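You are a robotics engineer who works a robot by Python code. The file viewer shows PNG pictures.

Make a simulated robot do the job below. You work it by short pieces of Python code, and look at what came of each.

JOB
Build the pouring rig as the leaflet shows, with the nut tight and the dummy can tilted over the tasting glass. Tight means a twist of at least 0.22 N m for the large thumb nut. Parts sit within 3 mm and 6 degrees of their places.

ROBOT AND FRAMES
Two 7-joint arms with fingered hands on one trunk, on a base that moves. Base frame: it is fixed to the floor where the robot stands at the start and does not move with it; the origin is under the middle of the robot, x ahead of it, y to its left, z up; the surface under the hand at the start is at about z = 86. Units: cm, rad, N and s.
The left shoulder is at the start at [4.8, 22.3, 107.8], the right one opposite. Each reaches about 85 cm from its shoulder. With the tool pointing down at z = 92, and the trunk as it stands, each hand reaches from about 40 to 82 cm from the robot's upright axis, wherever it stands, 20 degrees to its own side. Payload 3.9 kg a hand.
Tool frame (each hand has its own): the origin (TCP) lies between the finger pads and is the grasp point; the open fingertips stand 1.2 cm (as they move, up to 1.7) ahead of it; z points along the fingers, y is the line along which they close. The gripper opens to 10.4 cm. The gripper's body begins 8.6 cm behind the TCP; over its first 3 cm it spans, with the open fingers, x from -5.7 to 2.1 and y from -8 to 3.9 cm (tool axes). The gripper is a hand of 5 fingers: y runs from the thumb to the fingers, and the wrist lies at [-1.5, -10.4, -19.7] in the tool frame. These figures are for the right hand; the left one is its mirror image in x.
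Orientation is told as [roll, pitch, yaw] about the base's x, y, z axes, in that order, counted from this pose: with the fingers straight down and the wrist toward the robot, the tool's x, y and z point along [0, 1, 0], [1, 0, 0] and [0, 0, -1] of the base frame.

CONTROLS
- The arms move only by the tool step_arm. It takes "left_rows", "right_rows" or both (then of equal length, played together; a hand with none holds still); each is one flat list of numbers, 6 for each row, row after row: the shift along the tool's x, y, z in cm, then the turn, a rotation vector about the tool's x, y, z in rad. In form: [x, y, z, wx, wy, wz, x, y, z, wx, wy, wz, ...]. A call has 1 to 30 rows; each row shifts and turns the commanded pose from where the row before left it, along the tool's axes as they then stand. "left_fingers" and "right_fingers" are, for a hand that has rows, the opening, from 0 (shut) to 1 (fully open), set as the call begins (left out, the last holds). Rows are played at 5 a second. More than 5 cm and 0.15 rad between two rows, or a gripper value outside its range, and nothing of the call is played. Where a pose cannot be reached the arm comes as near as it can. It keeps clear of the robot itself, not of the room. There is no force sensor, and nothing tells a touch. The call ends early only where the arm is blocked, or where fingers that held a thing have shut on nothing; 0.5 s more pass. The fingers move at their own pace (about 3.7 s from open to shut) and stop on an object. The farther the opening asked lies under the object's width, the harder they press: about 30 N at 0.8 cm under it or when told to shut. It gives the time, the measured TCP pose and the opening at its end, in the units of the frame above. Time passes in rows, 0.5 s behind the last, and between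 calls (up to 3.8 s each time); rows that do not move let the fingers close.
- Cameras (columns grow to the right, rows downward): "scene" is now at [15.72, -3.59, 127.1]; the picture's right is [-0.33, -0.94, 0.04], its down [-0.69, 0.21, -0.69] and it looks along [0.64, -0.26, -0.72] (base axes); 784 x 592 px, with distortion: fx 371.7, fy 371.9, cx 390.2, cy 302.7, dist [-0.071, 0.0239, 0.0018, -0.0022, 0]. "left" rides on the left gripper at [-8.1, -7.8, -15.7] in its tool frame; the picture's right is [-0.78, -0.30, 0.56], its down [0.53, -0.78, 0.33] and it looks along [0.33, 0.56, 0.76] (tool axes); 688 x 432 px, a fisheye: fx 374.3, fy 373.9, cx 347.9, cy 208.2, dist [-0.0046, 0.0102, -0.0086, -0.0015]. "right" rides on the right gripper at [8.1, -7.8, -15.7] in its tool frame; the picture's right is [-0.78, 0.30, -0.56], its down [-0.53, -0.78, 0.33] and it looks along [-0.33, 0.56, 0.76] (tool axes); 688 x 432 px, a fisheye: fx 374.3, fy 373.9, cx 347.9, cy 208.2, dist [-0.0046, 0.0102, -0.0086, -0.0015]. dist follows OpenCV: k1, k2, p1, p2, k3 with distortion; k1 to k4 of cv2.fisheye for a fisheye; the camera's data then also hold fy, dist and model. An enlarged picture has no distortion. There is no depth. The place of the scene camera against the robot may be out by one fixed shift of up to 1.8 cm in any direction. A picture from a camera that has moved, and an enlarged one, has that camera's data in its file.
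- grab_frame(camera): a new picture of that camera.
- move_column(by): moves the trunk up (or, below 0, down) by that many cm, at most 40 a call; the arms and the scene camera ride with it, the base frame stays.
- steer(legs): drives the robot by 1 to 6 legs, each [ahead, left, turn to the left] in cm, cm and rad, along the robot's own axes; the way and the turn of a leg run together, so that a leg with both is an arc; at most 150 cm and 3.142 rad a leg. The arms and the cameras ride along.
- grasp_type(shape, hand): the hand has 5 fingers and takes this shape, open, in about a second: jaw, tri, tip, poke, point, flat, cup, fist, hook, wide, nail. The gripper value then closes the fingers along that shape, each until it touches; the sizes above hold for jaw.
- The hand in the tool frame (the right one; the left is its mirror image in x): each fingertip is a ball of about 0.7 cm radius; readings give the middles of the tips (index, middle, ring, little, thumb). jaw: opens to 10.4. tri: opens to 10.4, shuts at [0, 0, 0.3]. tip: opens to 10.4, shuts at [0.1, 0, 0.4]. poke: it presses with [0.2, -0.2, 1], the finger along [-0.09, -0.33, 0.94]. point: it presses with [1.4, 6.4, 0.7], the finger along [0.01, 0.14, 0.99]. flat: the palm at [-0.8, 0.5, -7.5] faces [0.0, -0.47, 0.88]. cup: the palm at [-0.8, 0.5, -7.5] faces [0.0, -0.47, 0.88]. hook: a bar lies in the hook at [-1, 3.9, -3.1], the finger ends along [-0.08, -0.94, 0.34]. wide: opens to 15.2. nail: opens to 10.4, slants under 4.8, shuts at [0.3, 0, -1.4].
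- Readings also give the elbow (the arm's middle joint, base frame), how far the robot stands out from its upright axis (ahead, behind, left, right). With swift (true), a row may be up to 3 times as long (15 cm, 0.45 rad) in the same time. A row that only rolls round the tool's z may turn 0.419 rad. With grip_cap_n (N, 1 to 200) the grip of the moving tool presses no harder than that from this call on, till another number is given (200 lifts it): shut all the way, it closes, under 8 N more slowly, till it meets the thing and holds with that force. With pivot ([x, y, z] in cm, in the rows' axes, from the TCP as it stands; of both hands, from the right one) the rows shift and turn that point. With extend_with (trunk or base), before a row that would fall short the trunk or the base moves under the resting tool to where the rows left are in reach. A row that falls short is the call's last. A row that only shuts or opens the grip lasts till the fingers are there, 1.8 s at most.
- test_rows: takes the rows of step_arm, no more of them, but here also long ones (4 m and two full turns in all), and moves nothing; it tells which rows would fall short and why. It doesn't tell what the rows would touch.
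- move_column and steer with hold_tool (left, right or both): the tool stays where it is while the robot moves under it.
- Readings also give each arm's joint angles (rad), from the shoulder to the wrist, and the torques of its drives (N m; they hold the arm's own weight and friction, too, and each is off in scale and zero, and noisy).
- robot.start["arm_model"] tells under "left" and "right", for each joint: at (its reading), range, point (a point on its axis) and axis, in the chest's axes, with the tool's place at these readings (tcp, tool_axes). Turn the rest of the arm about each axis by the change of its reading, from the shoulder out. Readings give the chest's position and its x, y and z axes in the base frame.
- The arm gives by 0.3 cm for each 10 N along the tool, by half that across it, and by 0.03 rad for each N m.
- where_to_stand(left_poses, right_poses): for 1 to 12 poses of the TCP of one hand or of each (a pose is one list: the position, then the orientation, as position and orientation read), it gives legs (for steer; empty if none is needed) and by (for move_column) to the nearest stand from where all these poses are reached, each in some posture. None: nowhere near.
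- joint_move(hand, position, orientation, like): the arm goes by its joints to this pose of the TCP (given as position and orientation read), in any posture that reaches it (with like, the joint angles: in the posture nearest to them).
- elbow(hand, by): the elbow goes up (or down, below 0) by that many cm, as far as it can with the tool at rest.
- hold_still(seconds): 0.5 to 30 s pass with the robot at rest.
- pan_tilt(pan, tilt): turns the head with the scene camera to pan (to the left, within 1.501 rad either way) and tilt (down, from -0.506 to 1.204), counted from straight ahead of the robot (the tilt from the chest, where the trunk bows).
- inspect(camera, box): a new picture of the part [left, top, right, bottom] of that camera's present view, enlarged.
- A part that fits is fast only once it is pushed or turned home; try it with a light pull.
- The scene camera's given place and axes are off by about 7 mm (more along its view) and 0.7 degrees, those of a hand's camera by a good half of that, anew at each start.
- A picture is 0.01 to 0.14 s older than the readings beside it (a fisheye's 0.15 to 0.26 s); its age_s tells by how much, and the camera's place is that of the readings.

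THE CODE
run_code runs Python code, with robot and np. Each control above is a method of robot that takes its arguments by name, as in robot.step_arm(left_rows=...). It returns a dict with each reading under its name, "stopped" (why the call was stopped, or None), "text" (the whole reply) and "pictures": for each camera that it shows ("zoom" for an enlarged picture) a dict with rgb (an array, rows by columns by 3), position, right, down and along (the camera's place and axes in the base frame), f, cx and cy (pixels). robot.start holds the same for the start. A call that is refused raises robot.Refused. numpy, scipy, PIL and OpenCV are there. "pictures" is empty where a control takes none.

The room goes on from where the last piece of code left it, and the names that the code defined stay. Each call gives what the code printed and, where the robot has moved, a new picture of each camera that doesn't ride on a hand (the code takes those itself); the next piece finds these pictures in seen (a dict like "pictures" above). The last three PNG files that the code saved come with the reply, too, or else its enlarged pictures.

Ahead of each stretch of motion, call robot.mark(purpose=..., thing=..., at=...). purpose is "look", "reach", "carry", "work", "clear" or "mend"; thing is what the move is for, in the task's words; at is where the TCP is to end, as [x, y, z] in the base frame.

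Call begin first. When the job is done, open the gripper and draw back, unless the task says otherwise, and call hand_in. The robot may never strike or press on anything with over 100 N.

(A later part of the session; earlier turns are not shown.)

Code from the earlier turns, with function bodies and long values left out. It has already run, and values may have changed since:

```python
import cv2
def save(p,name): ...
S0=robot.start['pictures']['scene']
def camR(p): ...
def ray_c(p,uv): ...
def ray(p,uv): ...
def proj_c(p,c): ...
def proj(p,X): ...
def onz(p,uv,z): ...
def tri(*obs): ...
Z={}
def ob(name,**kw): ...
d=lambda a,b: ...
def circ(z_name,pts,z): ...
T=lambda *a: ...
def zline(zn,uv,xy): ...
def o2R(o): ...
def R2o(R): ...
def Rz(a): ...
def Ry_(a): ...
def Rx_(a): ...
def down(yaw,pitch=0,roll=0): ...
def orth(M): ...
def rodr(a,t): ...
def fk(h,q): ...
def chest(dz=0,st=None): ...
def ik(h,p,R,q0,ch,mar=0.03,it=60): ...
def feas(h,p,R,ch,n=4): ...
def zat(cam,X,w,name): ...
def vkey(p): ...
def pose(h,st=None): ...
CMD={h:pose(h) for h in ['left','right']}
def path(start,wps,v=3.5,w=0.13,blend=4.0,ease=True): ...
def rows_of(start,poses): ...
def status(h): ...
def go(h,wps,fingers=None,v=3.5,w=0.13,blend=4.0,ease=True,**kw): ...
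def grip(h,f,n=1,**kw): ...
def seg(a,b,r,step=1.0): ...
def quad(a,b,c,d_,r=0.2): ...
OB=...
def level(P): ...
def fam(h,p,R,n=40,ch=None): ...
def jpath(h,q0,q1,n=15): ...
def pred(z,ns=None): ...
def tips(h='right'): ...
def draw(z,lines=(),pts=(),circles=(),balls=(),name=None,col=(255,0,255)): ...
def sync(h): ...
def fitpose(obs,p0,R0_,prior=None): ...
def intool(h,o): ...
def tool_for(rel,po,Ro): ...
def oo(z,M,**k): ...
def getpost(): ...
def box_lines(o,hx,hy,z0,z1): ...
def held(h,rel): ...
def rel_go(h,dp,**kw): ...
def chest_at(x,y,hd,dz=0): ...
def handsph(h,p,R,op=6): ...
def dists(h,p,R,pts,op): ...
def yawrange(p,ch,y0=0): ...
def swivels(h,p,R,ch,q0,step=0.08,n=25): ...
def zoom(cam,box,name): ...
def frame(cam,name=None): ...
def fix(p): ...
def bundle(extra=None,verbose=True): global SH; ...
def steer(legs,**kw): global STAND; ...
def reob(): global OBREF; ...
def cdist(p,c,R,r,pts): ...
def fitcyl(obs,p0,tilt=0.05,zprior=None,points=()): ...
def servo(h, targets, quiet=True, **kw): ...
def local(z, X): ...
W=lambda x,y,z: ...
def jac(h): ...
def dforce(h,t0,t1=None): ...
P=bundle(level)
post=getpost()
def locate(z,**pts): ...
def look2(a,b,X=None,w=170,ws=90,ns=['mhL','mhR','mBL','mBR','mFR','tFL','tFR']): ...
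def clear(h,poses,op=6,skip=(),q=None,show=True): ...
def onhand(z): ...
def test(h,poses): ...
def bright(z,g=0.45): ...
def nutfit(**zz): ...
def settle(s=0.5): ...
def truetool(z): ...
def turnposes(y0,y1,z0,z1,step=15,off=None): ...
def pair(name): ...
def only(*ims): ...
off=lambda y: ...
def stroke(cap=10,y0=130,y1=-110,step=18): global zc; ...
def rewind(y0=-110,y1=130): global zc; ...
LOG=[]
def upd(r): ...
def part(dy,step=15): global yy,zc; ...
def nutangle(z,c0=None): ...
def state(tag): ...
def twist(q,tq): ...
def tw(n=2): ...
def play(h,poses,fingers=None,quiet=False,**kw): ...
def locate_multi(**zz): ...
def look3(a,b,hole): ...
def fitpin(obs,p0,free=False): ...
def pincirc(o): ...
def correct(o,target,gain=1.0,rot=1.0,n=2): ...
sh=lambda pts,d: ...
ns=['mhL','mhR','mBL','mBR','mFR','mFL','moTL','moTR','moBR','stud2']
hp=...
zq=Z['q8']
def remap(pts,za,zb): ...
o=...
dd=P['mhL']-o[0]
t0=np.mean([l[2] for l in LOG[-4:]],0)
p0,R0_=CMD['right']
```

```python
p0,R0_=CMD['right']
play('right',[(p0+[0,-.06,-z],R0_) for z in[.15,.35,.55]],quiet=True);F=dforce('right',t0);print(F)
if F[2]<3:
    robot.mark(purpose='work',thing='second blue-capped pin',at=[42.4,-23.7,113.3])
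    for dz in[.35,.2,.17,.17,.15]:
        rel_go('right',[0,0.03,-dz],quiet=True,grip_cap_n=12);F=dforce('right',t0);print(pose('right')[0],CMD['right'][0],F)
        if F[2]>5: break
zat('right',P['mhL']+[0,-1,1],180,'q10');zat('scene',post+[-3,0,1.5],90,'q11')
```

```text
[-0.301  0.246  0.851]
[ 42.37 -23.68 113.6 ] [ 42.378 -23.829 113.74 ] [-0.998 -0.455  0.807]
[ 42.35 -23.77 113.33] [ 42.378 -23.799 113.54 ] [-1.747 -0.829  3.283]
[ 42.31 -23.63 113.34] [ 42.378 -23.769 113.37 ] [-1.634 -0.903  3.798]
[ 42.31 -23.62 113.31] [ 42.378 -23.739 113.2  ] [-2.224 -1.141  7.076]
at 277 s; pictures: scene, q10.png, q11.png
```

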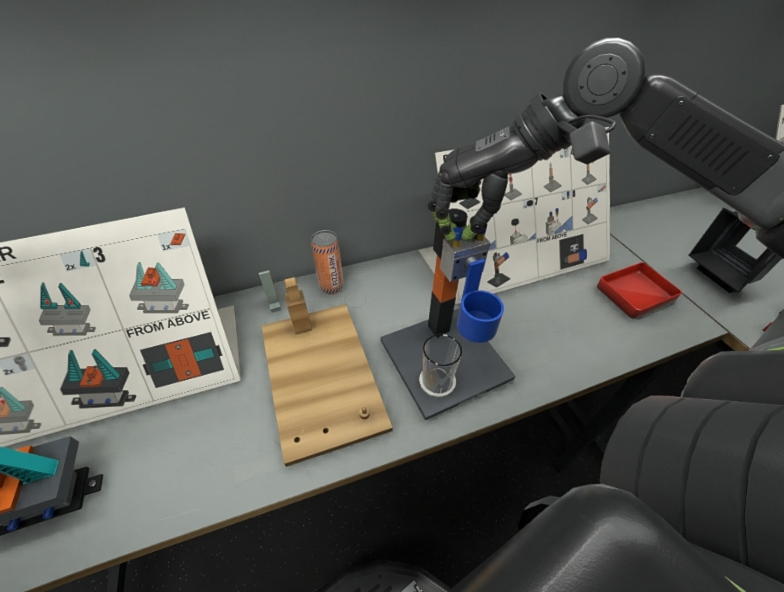

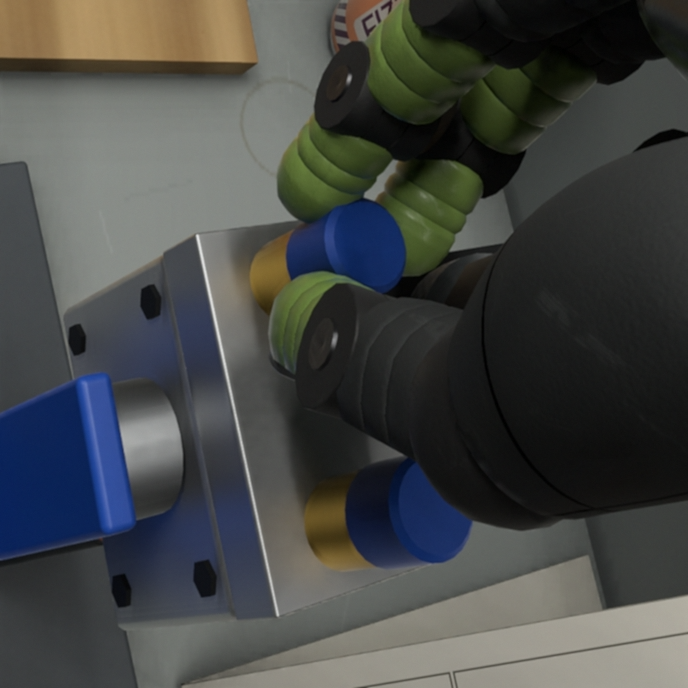

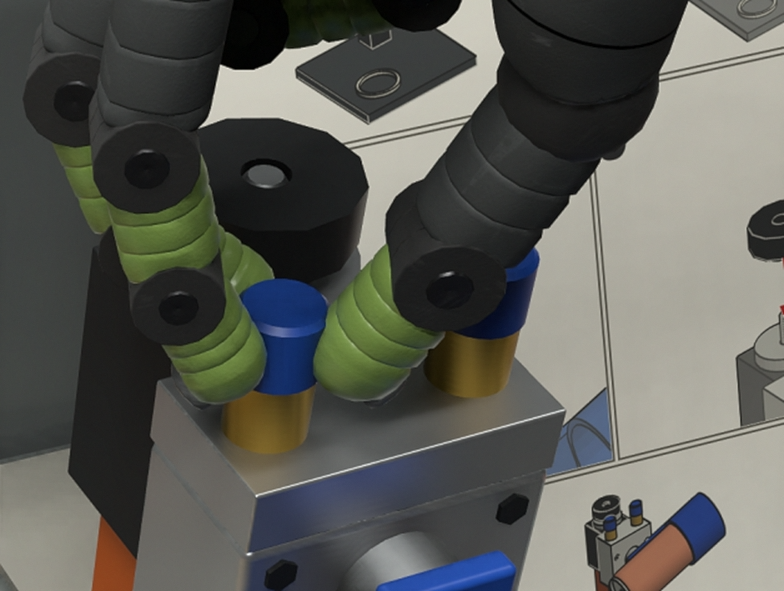

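```python
zoom('scene',[535,225,612,283],'lf1');zoom('scene',[462,240,539,298],'lf2')
# rectify on the leaflet's plane
s=fix(S0);a=onz(s,(490,287),86.05);b=onz(s,(722,284),86.05);e=(b-a)/np.linalg.norm(b-a)
o_,d_=ray(s,(776,88));tr=o_+d_*((b-o_)@e)/(d_@e);u=(tr-b)/np.linalg.norm(tr-b);print(np.linalg.norm(b-a),np.linalg.norm(tr-b))
def rect(z,c,half,name,n=800):
    g=np.linspace(-half,half,n);X=a+(c[0]+g[None,:,None])*e+(c[1]-g[:,None,None])*u
    uv=proj(fix(Z[z]),X.reshape(-1,3)).reshape(n,n,2).astype(np.float32);save(cv2.remap(Z[z]['rgb'],uv[...,0],uv[...,1],cv2.INTER_CUBIC),name)
rect('lf1',(31,5.5),5,'ra.png');rect('lf2',(11.5,6),5.5,'rb.png')
```

```text
42.1408003980835 30.255551613102853
at 277 s; pictures: lf2.png, ra.png, rb.png
```

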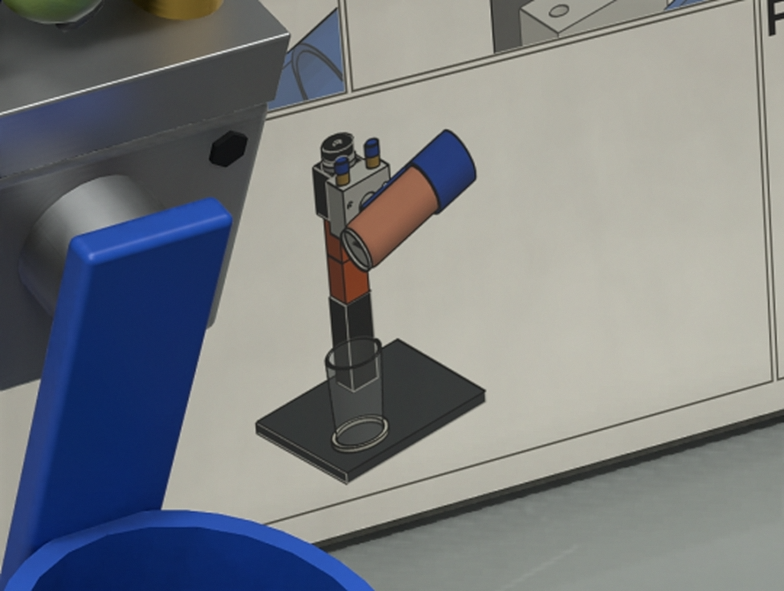

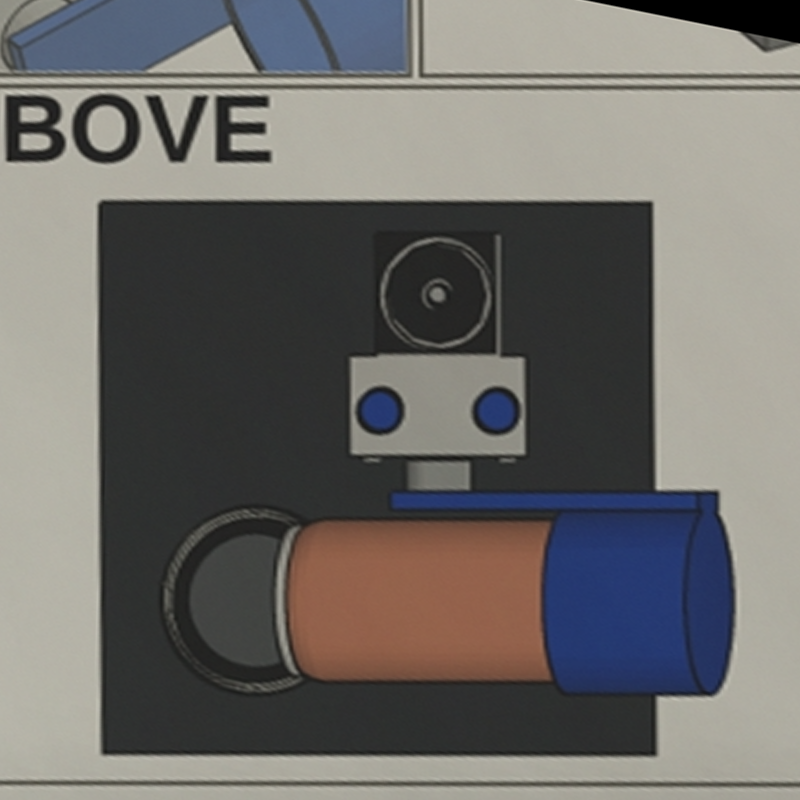

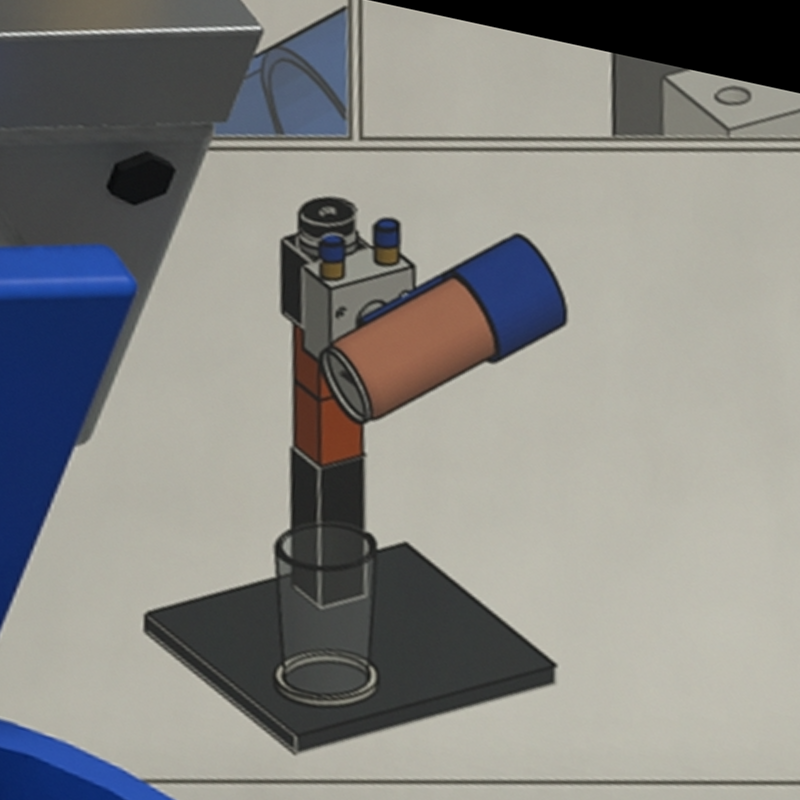

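```python
import inspect as _i
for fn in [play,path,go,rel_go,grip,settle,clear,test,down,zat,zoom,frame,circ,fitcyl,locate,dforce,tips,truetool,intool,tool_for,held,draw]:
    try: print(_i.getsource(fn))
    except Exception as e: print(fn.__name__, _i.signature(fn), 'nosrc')
print(pose('right'), CMD['right'])
print(OB)
```

```text
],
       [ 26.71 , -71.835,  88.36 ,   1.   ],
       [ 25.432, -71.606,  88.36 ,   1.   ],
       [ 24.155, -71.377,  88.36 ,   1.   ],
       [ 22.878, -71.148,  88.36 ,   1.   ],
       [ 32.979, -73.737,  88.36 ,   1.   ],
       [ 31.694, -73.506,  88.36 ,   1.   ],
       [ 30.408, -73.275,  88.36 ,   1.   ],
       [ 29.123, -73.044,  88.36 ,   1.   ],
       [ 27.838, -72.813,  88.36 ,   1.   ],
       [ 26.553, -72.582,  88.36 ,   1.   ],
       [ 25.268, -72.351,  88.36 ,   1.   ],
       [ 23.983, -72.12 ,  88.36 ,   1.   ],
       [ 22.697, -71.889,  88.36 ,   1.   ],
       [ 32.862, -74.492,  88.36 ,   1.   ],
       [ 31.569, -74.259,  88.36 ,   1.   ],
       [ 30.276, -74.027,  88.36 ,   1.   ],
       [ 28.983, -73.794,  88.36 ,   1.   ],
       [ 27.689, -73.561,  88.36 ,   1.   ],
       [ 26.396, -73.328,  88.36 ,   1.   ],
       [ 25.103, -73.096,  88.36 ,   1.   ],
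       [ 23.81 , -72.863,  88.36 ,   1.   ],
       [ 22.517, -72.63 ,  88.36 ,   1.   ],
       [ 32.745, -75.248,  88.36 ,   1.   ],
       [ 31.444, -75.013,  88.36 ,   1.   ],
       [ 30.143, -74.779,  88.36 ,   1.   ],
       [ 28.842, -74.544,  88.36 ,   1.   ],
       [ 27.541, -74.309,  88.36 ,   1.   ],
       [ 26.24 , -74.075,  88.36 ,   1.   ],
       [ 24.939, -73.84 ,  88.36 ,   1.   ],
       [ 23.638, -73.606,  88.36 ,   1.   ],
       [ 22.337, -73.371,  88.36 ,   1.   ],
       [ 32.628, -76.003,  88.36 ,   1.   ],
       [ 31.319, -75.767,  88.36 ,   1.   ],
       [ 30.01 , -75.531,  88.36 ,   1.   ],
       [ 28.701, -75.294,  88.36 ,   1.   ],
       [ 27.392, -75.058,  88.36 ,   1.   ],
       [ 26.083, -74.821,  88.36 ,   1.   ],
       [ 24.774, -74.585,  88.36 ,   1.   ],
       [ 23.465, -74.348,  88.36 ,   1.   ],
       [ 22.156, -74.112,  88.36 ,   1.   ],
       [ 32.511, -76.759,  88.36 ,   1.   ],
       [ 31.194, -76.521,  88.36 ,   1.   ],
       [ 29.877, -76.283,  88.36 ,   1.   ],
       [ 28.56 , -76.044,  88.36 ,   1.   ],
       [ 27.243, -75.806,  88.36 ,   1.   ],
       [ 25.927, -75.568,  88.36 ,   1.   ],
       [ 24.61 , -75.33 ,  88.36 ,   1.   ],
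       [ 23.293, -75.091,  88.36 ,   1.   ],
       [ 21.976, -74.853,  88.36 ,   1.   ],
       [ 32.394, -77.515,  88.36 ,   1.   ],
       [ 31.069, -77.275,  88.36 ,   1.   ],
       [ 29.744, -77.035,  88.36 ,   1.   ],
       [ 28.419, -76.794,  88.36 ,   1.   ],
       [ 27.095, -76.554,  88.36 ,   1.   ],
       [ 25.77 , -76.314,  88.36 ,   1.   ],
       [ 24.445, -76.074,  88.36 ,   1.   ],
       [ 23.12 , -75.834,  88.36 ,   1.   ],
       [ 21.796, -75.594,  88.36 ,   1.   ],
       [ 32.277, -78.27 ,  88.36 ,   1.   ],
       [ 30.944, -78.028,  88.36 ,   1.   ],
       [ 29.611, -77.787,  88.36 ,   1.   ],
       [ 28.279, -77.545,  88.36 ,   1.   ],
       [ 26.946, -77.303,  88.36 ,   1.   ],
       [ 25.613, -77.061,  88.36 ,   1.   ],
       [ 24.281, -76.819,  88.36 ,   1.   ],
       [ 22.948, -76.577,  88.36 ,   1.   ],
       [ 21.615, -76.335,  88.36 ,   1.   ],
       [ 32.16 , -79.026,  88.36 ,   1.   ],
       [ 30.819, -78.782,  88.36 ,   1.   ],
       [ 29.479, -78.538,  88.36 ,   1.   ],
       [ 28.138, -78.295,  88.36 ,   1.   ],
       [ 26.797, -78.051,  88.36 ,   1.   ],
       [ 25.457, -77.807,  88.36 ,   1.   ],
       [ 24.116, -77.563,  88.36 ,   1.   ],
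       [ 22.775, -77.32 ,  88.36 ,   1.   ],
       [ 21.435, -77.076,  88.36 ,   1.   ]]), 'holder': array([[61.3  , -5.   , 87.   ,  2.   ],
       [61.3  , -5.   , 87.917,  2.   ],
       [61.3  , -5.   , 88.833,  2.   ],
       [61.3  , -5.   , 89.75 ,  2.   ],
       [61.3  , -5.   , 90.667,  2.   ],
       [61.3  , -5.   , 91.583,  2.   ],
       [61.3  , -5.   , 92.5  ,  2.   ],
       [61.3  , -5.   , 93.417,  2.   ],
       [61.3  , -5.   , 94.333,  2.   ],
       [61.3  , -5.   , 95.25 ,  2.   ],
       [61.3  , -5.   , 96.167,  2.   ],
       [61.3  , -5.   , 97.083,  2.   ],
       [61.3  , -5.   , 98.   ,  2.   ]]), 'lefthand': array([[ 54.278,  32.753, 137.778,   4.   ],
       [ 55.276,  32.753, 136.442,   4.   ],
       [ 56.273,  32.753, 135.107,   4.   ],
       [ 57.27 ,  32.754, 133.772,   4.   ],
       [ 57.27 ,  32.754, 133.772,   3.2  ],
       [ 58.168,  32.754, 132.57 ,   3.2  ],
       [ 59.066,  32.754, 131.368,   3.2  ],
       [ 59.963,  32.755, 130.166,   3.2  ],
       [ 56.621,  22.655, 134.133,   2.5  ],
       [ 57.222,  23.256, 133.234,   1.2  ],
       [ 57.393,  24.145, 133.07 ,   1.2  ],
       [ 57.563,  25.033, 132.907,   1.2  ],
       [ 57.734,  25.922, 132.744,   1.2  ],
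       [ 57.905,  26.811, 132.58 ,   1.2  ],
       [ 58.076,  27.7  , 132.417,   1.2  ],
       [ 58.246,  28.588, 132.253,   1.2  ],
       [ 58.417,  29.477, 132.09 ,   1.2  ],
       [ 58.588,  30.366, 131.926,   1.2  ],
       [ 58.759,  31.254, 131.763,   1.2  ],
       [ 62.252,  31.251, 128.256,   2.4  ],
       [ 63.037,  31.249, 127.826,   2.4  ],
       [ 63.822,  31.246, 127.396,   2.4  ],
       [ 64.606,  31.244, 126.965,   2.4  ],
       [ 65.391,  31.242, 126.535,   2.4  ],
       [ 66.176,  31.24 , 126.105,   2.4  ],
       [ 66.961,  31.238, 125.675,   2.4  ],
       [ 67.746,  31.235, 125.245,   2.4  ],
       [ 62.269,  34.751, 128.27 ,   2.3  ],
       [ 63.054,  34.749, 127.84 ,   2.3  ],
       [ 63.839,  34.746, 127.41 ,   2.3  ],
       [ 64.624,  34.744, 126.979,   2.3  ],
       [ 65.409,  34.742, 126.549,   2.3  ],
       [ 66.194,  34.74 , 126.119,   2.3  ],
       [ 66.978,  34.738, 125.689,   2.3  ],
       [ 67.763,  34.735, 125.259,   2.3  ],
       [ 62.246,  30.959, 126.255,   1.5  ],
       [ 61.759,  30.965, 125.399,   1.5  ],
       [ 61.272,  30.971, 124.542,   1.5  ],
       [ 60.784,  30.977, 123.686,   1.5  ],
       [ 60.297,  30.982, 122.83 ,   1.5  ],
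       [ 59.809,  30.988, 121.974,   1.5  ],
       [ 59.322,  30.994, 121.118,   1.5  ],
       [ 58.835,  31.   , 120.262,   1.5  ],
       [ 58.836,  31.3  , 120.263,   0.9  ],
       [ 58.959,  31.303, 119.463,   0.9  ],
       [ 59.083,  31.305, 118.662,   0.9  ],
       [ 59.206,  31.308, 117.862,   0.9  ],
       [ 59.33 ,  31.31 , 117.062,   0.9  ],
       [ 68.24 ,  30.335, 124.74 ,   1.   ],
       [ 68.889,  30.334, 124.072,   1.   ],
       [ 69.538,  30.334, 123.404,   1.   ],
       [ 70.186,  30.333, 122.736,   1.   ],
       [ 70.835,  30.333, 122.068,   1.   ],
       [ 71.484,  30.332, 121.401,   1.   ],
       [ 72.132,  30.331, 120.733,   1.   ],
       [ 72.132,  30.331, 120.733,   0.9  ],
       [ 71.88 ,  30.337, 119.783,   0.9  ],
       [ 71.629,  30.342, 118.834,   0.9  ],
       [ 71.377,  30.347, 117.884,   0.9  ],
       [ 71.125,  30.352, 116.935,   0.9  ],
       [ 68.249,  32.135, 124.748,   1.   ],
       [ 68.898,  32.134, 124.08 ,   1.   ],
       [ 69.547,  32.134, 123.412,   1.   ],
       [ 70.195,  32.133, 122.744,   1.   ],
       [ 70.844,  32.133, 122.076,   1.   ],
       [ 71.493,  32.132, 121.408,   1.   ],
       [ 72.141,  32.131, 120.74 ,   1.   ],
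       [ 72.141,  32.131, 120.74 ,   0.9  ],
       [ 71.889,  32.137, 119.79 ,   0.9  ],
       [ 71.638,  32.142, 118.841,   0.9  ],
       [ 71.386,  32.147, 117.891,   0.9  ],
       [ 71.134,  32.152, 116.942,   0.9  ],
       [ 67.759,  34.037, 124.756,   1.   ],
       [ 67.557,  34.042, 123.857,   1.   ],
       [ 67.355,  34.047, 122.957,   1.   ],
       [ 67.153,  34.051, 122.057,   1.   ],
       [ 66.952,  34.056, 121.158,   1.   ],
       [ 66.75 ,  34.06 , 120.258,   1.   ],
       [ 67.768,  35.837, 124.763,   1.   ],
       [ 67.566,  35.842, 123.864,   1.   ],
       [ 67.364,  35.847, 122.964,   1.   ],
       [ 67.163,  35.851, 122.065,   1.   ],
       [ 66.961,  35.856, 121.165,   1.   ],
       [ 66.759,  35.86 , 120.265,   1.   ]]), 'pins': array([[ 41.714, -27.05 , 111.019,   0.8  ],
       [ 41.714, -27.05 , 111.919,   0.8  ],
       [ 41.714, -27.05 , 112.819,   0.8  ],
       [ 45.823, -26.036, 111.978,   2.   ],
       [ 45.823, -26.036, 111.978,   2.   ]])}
at 277 s; pictures: none, as the robot has not moved
```

```python
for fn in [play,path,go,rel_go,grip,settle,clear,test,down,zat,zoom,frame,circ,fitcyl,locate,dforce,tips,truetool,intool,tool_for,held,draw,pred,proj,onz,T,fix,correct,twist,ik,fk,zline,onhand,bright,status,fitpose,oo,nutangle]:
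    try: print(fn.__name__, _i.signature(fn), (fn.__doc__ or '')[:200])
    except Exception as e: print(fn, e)
print(pose('right'), CMD['right'])
print({k:v.shape for k,v in OB.items()})
print({k:np.round(v,2).tolist() for k,v in P.items()})
print(list(Z.keys()))
import os; print(os.getcwd(), sorted(os.listdir('.'))[:300])
```

```text
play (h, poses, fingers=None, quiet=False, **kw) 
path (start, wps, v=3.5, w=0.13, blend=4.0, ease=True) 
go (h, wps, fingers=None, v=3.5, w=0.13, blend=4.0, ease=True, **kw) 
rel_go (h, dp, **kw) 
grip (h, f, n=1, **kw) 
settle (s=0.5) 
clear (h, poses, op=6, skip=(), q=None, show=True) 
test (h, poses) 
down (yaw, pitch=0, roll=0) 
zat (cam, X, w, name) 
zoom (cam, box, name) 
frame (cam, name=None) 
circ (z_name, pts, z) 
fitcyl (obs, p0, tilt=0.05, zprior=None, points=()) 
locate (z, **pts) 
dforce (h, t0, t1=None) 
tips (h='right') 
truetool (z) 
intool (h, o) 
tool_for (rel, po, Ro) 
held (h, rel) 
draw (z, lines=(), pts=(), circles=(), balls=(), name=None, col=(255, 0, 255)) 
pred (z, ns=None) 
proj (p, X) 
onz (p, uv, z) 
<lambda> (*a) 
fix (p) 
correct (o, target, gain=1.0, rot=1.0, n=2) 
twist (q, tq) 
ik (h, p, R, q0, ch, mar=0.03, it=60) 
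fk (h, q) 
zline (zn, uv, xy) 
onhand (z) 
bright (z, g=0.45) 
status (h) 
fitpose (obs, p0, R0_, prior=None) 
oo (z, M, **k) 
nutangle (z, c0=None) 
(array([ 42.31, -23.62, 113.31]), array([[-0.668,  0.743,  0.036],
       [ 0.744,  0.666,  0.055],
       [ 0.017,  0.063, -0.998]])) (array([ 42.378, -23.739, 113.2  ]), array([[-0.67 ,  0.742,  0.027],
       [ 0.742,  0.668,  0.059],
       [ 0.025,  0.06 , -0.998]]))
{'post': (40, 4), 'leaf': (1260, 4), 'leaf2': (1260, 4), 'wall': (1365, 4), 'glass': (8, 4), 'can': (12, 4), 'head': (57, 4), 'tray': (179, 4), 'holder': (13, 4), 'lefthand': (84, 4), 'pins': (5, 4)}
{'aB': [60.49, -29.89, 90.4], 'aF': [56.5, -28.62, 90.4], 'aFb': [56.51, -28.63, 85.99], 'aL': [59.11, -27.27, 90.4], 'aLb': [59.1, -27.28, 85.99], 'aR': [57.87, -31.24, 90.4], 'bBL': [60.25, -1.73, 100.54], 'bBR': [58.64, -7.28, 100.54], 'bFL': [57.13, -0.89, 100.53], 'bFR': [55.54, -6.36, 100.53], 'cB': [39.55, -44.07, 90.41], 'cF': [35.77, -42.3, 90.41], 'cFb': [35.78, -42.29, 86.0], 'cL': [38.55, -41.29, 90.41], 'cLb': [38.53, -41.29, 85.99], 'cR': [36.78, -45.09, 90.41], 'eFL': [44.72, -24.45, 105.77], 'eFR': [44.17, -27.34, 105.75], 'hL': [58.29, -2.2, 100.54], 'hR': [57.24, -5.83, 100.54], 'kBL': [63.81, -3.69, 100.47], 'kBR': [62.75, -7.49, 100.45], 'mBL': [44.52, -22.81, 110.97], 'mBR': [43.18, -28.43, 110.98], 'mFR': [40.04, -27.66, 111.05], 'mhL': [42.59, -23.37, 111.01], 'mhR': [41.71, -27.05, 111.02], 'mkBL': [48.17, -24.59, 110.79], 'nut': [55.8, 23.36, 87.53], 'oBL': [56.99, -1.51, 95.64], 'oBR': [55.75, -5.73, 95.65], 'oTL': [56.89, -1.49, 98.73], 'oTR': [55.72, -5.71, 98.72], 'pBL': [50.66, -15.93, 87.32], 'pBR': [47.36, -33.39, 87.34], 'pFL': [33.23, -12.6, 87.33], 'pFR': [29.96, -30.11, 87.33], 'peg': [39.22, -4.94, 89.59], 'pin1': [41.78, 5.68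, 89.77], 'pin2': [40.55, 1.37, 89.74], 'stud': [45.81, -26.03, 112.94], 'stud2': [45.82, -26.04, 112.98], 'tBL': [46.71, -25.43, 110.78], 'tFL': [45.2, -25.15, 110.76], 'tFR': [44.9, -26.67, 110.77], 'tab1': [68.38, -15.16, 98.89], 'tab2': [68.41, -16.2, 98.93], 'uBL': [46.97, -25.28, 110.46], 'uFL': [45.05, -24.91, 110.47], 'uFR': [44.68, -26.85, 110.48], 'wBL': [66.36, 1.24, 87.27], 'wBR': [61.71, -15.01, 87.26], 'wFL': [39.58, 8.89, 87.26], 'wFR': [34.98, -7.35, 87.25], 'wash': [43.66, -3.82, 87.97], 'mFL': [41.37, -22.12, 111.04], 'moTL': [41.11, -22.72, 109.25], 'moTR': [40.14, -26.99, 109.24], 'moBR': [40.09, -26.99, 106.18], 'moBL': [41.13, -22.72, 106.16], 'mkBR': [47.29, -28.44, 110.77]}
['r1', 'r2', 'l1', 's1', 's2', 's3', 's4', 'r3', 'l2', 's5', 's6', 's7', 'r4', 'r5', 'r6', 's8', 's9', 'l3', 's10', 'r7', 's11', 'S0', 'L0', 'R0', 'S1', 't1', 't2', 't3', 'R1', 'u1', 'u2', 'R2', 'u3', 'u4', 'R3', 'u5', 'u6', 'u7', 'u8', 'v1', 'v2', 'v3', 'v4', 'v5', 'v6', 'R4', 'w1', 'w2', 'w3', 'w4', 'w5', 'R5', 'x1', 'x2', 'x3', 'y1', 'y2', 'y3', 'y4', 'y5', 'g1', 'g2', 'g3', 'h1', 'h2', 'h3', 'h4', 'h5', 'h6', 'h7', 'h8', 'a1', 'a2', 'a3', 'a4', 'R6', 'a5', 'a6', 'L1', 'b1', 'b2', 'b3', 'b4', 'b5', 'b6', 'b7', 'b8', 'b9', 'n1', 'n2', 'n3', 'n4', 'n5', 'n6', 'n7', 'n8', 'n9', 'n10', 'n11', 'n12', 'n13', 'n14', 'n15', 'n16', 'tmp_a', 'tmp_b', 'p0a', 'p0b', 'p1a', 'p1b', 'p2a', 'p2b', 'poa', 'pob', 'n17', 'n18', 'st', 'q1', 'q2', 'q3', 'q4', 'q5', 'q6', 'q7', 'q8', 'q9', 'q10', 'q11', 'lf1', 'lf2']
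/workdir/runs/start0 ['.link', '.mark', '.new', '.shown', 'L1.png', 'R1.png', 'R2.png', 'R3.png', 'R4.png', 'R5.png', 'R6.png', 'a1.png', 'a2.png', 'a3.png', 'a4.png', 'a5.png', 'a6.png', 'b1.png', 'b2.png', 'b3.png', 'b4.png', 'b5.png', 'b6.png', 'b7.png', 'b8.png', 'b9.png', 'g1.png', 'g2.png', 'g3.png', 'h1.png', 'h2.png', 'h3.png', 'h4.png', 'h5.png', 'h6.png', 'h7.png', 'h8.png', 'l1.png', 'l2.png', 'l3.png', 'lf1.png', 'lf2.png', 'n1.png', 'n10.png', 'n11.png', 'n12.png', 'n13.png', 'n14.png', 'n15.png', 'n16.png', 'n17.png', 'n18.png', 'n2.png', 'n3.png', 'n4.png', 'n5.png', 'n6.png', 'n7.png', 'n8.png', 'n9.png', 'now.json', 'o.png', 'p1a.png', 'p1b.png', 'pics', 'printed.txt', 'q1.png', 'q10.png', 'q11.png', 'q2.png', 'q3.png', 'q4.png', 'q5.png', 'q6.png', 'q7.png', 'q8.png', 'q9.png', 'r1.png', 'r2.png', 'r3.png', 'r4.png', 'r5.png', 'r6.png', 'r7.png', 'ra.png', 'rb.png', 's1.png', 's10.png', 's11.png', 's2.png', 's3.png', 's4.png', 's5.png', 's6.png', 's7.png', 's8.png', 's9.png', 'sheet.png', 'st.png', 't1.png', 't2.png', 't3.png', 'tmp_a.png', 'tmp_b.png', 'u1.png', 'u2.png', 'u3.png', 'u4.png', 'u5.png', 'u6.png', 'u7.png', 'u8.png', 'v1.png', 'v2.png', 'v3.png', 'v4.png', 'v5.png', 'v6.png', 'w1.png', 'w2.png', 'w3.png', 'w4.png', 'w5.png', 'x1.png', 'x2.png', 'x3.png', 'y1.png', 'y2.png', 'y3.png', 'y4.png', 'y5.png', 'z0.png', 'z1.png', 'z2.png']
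at 277 s; pictures: none, as the robot has not moved
```

View /workdir/runs/start0/lf1.png

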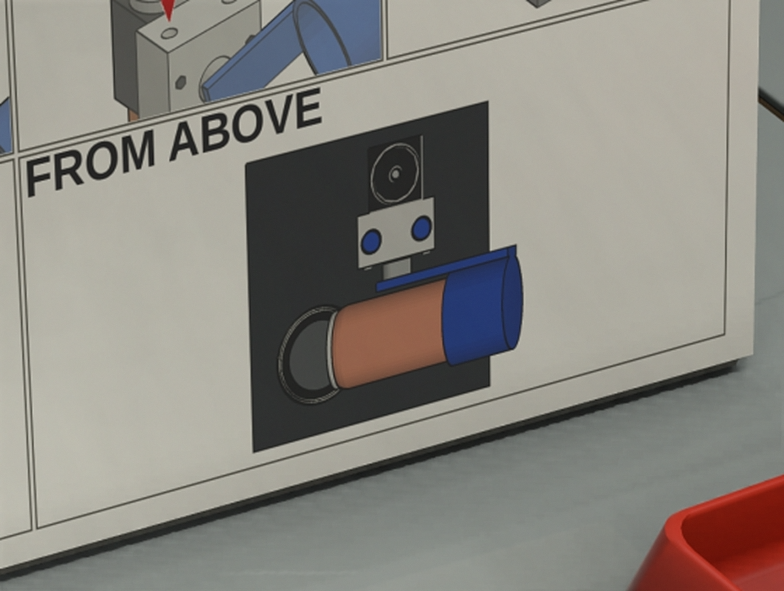

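View /workdir/runs/start0/lf2.png

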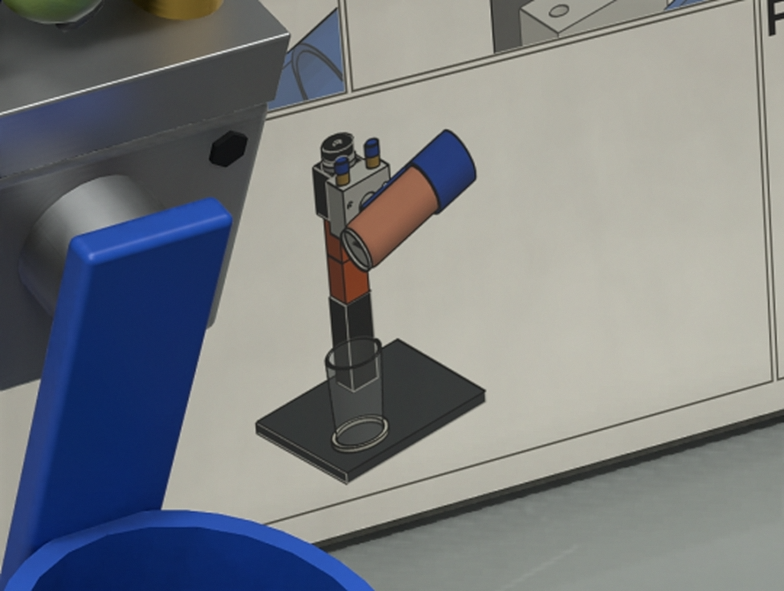

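```python
frame('scene','c0'); zat('scene',[39,-23,103],300,'c1')
```

```text
at 277 s; pictures: c0.png, c1.png
```

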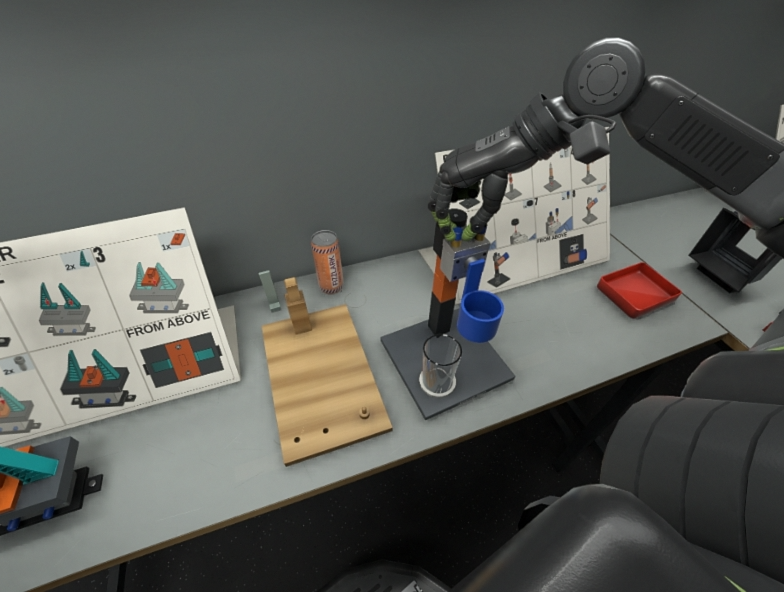

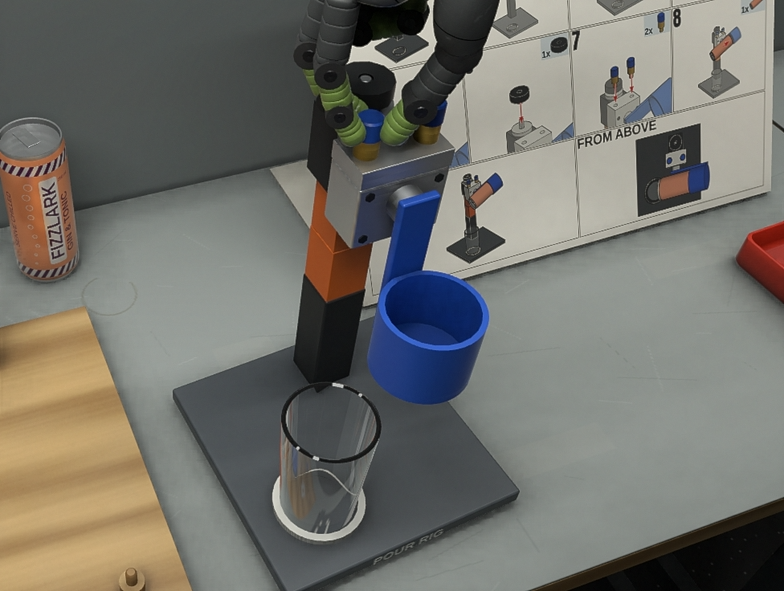

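```python
zoom('scene',[560,180,625,230],'c2'); zat('scene',[69,-15.7,93],110,'c3'); zat('scene',[42.3,-24.6,112],110,'c4')
```

```text
at 277 s; pictures: c2.png, c3.png, c4.png
```

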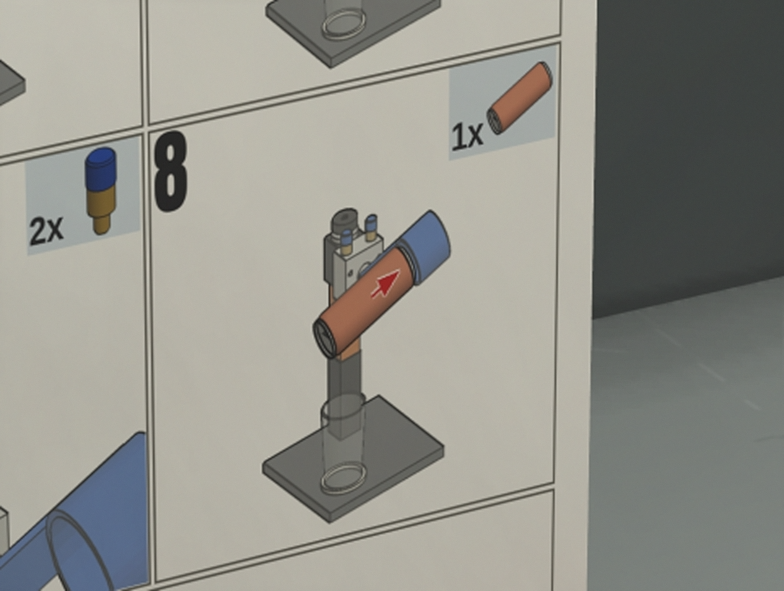

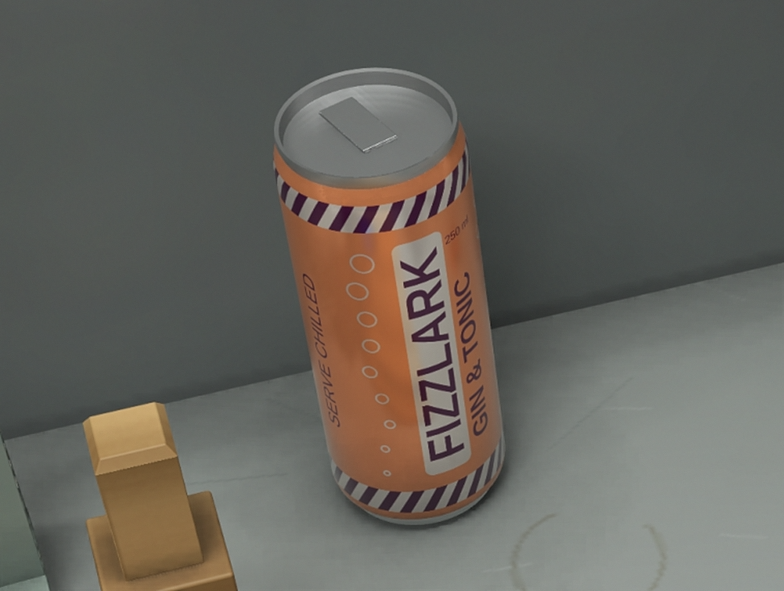

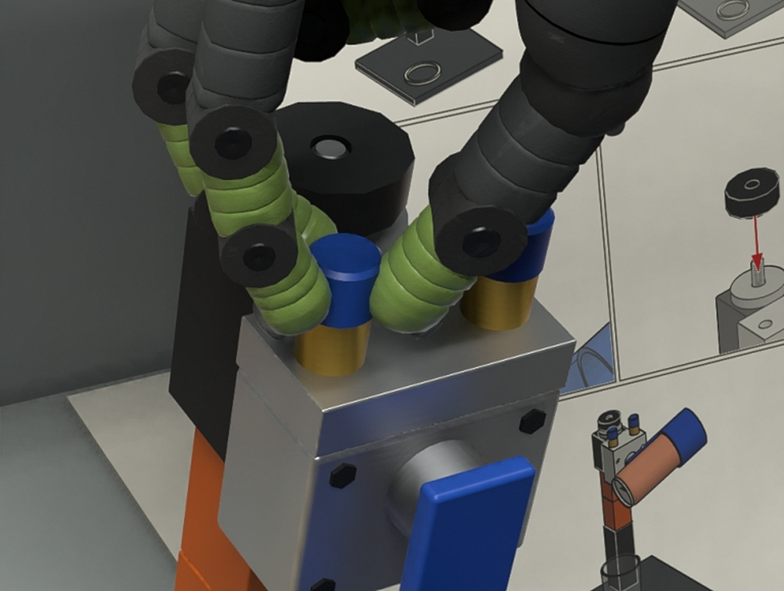

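```python
print(type(LOG), len(LOG))
L=LOG['right'] if isinstance(LOG,dict) else LOG
for e in L[-28:]:
    try:
        t,q,tq,g=e
        r=fk('right',np.array(q))
        print(round(t,1), np.round(r[0],2), g, np.round(tq,2))
    except Exception as ex:
        print(str(e)[:300], ex); break
print(tips())
print(status('right'))
```

```text
<class 'list'> 76
248.2 [ 37.34 -41.18  -9.56] 0.85 [ 8.74 -6.27  7.7  -1.29  0.71  0.26  0.01]
249.1 [ 37.1  -41.    -9.58] 0.84 [ 8.24 -7.02  7.65 -1.42  0.63  0.25 -0.02]
249.6 [ 37.16 -41.04  -9.63] 0.84 [ 7.94 -6.72  7.57 -1.21  0.62  0.29  0.  ]
251.0 [ 37.05 -41.01 -10.29] 0.84 [ 8.23 -6.26  7.96 -0.97  0.66  0.26  0.06]
251.5 [ 37.02 -40.96 -10.3 ] 0.84 [ 8.45 -6.25  7.68 -1.17  0.75  0.3   0.04]
252.1 [ 37.15 -40.99 -10.64] 0.73 [ 7.68 -6.05  7.56 -0.67  0.79  0.42  0.04]
252.6 [ 37.19 -40.96 -10.77] 0.61 [ 6.96 -6.22  7.09 -0.61  0.72  0.49 -0.01]
253.0 [ 37.15 -40.97 -10.9 ] 0.6 [ 6.44 -6.06  6.62 -0.41  0.84  0.3   0.02]
253.5 [ 37.09 -40.99 -11.02] 0.6 [ 4.66 -6.01  5.52  0.58  0.89 -0.03  0.16]
254.0 [ 37.08 -40.98 -11.02] 0.59 [ 5.23 -6.41  5.31  0.22  0.87 -0.01  0.08]
255.4 [ 37.08 -41.02 -11.11] 2.29 [ 8.23 -6.68  7.56 -1.5   0.61  0.26 -0.01]
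256.6 [ 37.62 -37.99  -6.68] 2.29 [ 8.27 -5.75  7.46 -1.81  0.64  0.43  0.  ]
260.4 [ 37.17  -8.55 -30.98] 2.97 [13.33  0.58  6.33  0.83 -0.53  0.29 -0.02]
260.9 [ 37.14  -8.56 -31.  ] 2.97 [12.8   0.3   6.64  1.01 -0.57  0.16  0.02]
262.2 [ 37.39  -8.4  -34.47] 2.97 [12.51  0.16  6.43  1.37 -0.63  0.2   0.06]
264.6 [ 37.39  -8.4  -34.47] 0.8 [12.83  0.29  6.58  1.48 -0.62  0.16  0.02]
269.3 [ 37.97 -37.44  -9.14] 0.81 [ 7.01 -7.07  7.42 -1.86  0.25  0.65  0.02]
269.8 [ 38.07 -37.42  -9.15] 0.81 [ 6.59 -7.52  7.42 -1.78  0.23  0.66  0.  ]
271.1 [ 37.85 -37.51  -9.5 ] 0.81 [ 5.54 -7.65  7.38 -1.08  0.21  0.78  0.06]
271.6 [ 37.85 -37.53  -9.54] 0.81 [ 6.02 -7.49  7.47 -1.43  0.31  0.71  0.02]
273.2 [ 37.93 -37.6  -10.09] 0.81 [ 4.36 -6.54  6.19 -1.37  0.09  0.24 -0.03]
273.9 [ 37.92 -37.76  -9.9 ] 0.81 [ 5.94 -7.57  7.83 -1.72  0.4   0.6  -0.01]
274.4 [ 37.95 -37.82  -9.89] 0.81 [ 6.14 -7.3   7.47 -1.34  0.3   0.7   0.03]
275.3 [ 37.87 -37.82 -10.28] 0.81 [ 5.55 -6.59  7.46 -1.12  0.15  0.71 -0.05]
275.9 [ 37.92 -37.75 -10.68] 0.75 [ 5.6  -7.71  7.57 -1.17  0.13  0.83  0.04]
276.5 [ 37.99 -37.76 -10.77] 0.74 [ 4.89 -8.3   6.73 -1.21  0.    0.7   0.  ]
277.1 [ 37.91 -37.68 -10.91] 0.74 [ 4.59 -7.42  6.59 -1.02  0.02  0.68 -0.01]
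277.4 [ 37.94 -37.69 -10.96] 0.74 [ 3.39 -7.22  5.56 -0.91 -0.13  0.47 -0.09]
[[ 42.547 -22.298 113.04 ]
 [ 43.682 -23.591 113.01 ]
 [ 43.453 -26.17  119.825]
 [ 44.183 -27.109 120.19 ]
 [ 41.593 -24.268 112.908]]
right t 277.4 p [ 42.31 -23.62 113.31] o [ 1.  -3.6 41.9] err [-0.068  0.119  0.11 ] [-0.22 -0.46 -0.13] grip 0.74 
   q [2.269, 1.682, -1.948, 2.012, 1.915, -1.229, -0.379] tq [3.39, -7.22, 5.56, -0.91, -0.13, 0.47, -0.09] elbow [7.09, -40.69, 122.88]
None
at 277 s; pictures: none, as the robot has not moved
```

```python
p0,R0_=CMD['right']; p0=p0.copy(); PINHOME=p0.copy()
robot.mark(purpose='work',thing='pin',at=(p0+[0,0,.55]).tolist())
zat('scene',[42.5,-23.5,112],60,'c5')
play('right',[(p0+[0,0,.3],R0_),(p0+[0,0,.55],R0_)])
print(dforce('right',274.4), dforce('right',269.8))
zat('scene',[42.5,-23.5,112],60,'c6')
```

```text
right t 278.1 p [ 42.34 -23.68 113.45] o [ 1.1 -3.3 41.8] err [-0.038  0.059 -0.3  ] [-0.32 -0.17 -0.23] grip 0.58 
   q [2.269, 1.679, -1.941, 2.014, 1.915, -1.237, -0.372] tq [7.32, -8.33, 8.66, -0.89, 0.55, 1.17, 0.12] elbow [7.09, -40.69, 122.88]
[  76.392 1887.513 1022.482] [  75.163 1855.935 1004.949]
at 278 s; pictures: scene, c5.png, c6.png
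```

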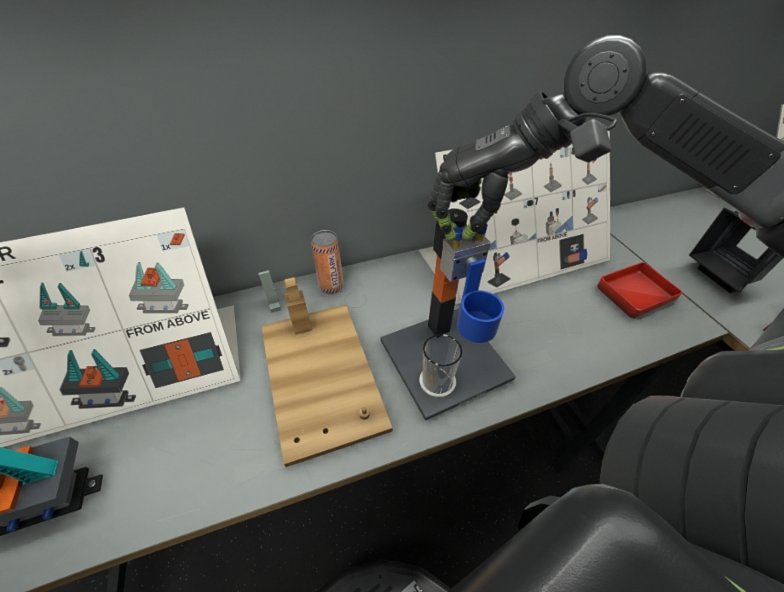

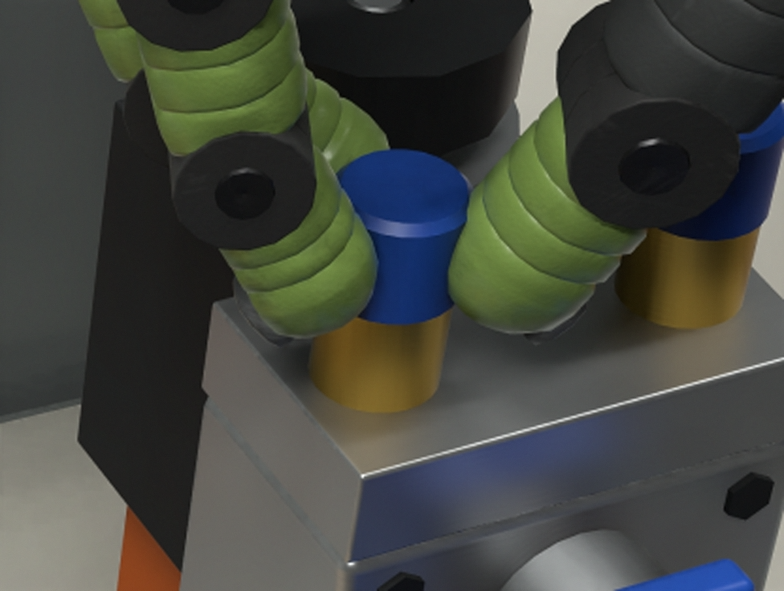

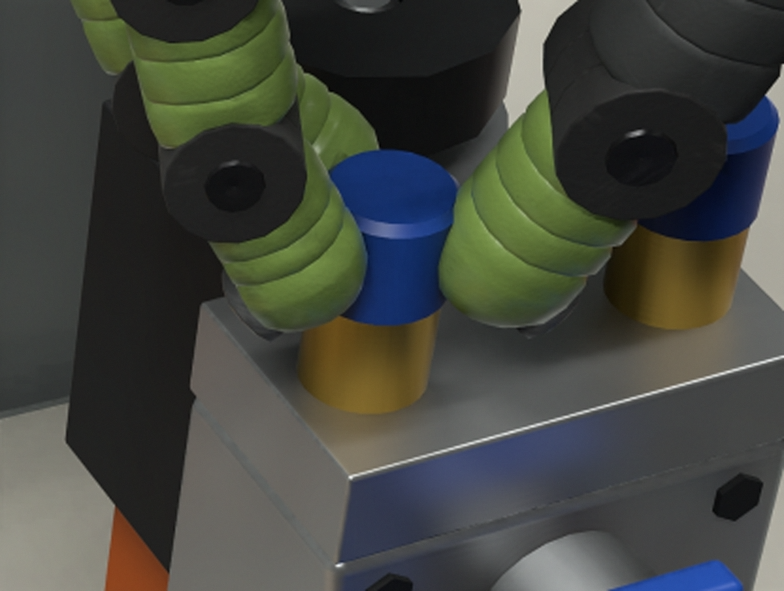

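```python
for e in L:
    if e[0] in (253.5,254.0,277.4,278.1) or abs(e[0]-254)<0.06 or abs(e[0]-277.4)<.06:
        r=fk('right',np.array(e[1])); print(e[0],np.round(r[0],2),np.round(np.degrees(R2o(r[1])),1) if np.abs(R2o(r[1])).max()<3.3 else R2o(r[1]))
print(chest() if callable(chest) else chest)
print(R2o(R0_))
```

```text
253.5 [ 37.09 -40.99 -11.02] [-1.8  3.5 79.9]
254.0 [ 37.08 -40.98 -11.02] [-1.7  3.5 79.8]
277.4 [ 37.94 -37.69 -10.96] [ 0.7 -3.8 42.2]
278.1 [ 37.85 -37.62 -10.76] [ 0.7 -3.6 42.2]
(array([  4.47,  14.25, 124.61]), array([[ 1.   ,  0.005,  0.005],
       [-0.005,  1.   , -0.002],
       [-0.006,  0.002,  1.   ]]))
[ 0.025 -0.06   0.733]
at 278 s; pictures: none, as the robot has not moved
```

```python
from scipy.spatial.transform import Rotation as Rot
RREF=np.array([[0,1,0],[1,0,0],[0,0,-1.]]).T
def oR(r,p,y): return Rot.from_euler('xyz',[r,p,y],degrees=True).as_matrix()@RREF
print(np.round(oR(*np.degrees(R2o(R0_)))-R0_,4).max())
Rr=oR(-1.5,3.7,80)
pr=np.array([41.47,-26.97,113.42])
pc=PINHOME+[0,0,.25]
robot.mark(purpose='clear',thing='pin',at=(pc+[0,0,1.8]).tolist())
play('right',[(pc,R0_)]*4,fingers=0.21)
robot.mark(purpose='reach',thing='pin',at=pr.tolist())
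ps=path(CMD['right'],[(pc+[0,0,2.2],R0_),(pr+[0,0,2.2],Rr),(pr,Rr)],v=1.2,w=0.2,blend=0.7)
for p_,R_ in ps: print(np.round(p_,2),np.round(np.degrees(R2o(R_)),1))
play('right',ps)
zat('scene',[42,-26,112.5],70,'c5'); zat('right',[42,-26.5,112.5],170,'c6')
```

```text
0.0
right t 279.4 p [ 42.41 -23.6  113.27] o [ 1.1 -3.6 41.9] err [ 0.032  0.139 -0.18 ] [-0.17 -0.34 -0.06] grip 2.19 
   q [2.265, 1.679, -1.943, 2.014, 1.915, -1.229, -0.377] tq [5.86, -7.56, 7.45, -1.13, 0.3, 0.65, 0.01] elbow [7.09, -40.69, 122.88]
[ 42.38 -23.74 113.87] [ 1.4 -3.4 42. ]
[ 42.38 -23.74 114.94] [ 1.4 -3.4 42. ]
[ 42.3  -24.02 115.59] [ 1.  -2.9 45.3]
[ 42.07 -24.83 115.64] [-0.1 -1.2 54.9]
[ 41.84 -25.64 115.63] [-0.9  0.5 64.4]
[ 41.6  -26.49 115.62] [-1.4  2.5 74.4]
[ 41.48 -26.95 115.18] [-1.5  3.6 79.8]
[ 41.47 -26.97 114.13] [-1.5  3.7 80. ]
[ 41.47 -26.97 113.66] [-1.5  3.7 80. ]
[ 41.47 -26.97 113.42] [-1.5  3.7 80. ]
Traceback (most recent call last):
  File "code128", line 13, in <module>
    play('right',ps)
    ~~~~^^^^^^^^^^^^
  File "code104", line 8, in play
    r=upd(robot.step_arm(**a,**kw));CMD[h]=ch[-1]
          ~~~~~~~~~~~~~~^^^^^^^^^^
Refused: row 4 steps farther than a row can; nothing moved
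at 279 s; pictures: scene
```

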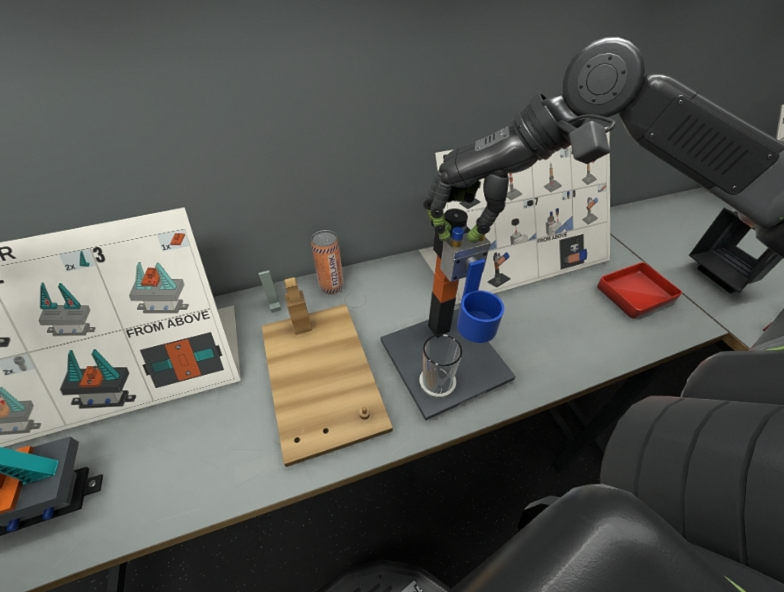

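```python
robot.mark(purpose='reach',thing='pin',at=pr.tolist())
ps=path(CMD['right'],[(pc+[0,0,2.2],R0_),(pr+[0,0,2.2],Rr),(pr,Rr)],v=1.3,w=0.145,blend=0.7)
play('right',ps)
zat('scene',[42,-26,112.5],70,'c5'); zat('right',[42,-26.5,112.5],170,'c6')
```

```text
right t 282.2 p [ 41.42 -26.72 113.93] o [-2.4  3.1 79.7] err [-0.05  0.25  0.51] [ 0.44 -1.   -0.25] grip 2.25 
   q [2.175, 1.515, -1.897, 1.737, 2.175, -1.546, -1.121] tq [2.23, -5.46, 2.94, 0.11, -0.36, -1.1, -0.01] elbow [11.58, -40.58, 126.28]
at 282 s; pictures: scene, c5.png, c6.png
```

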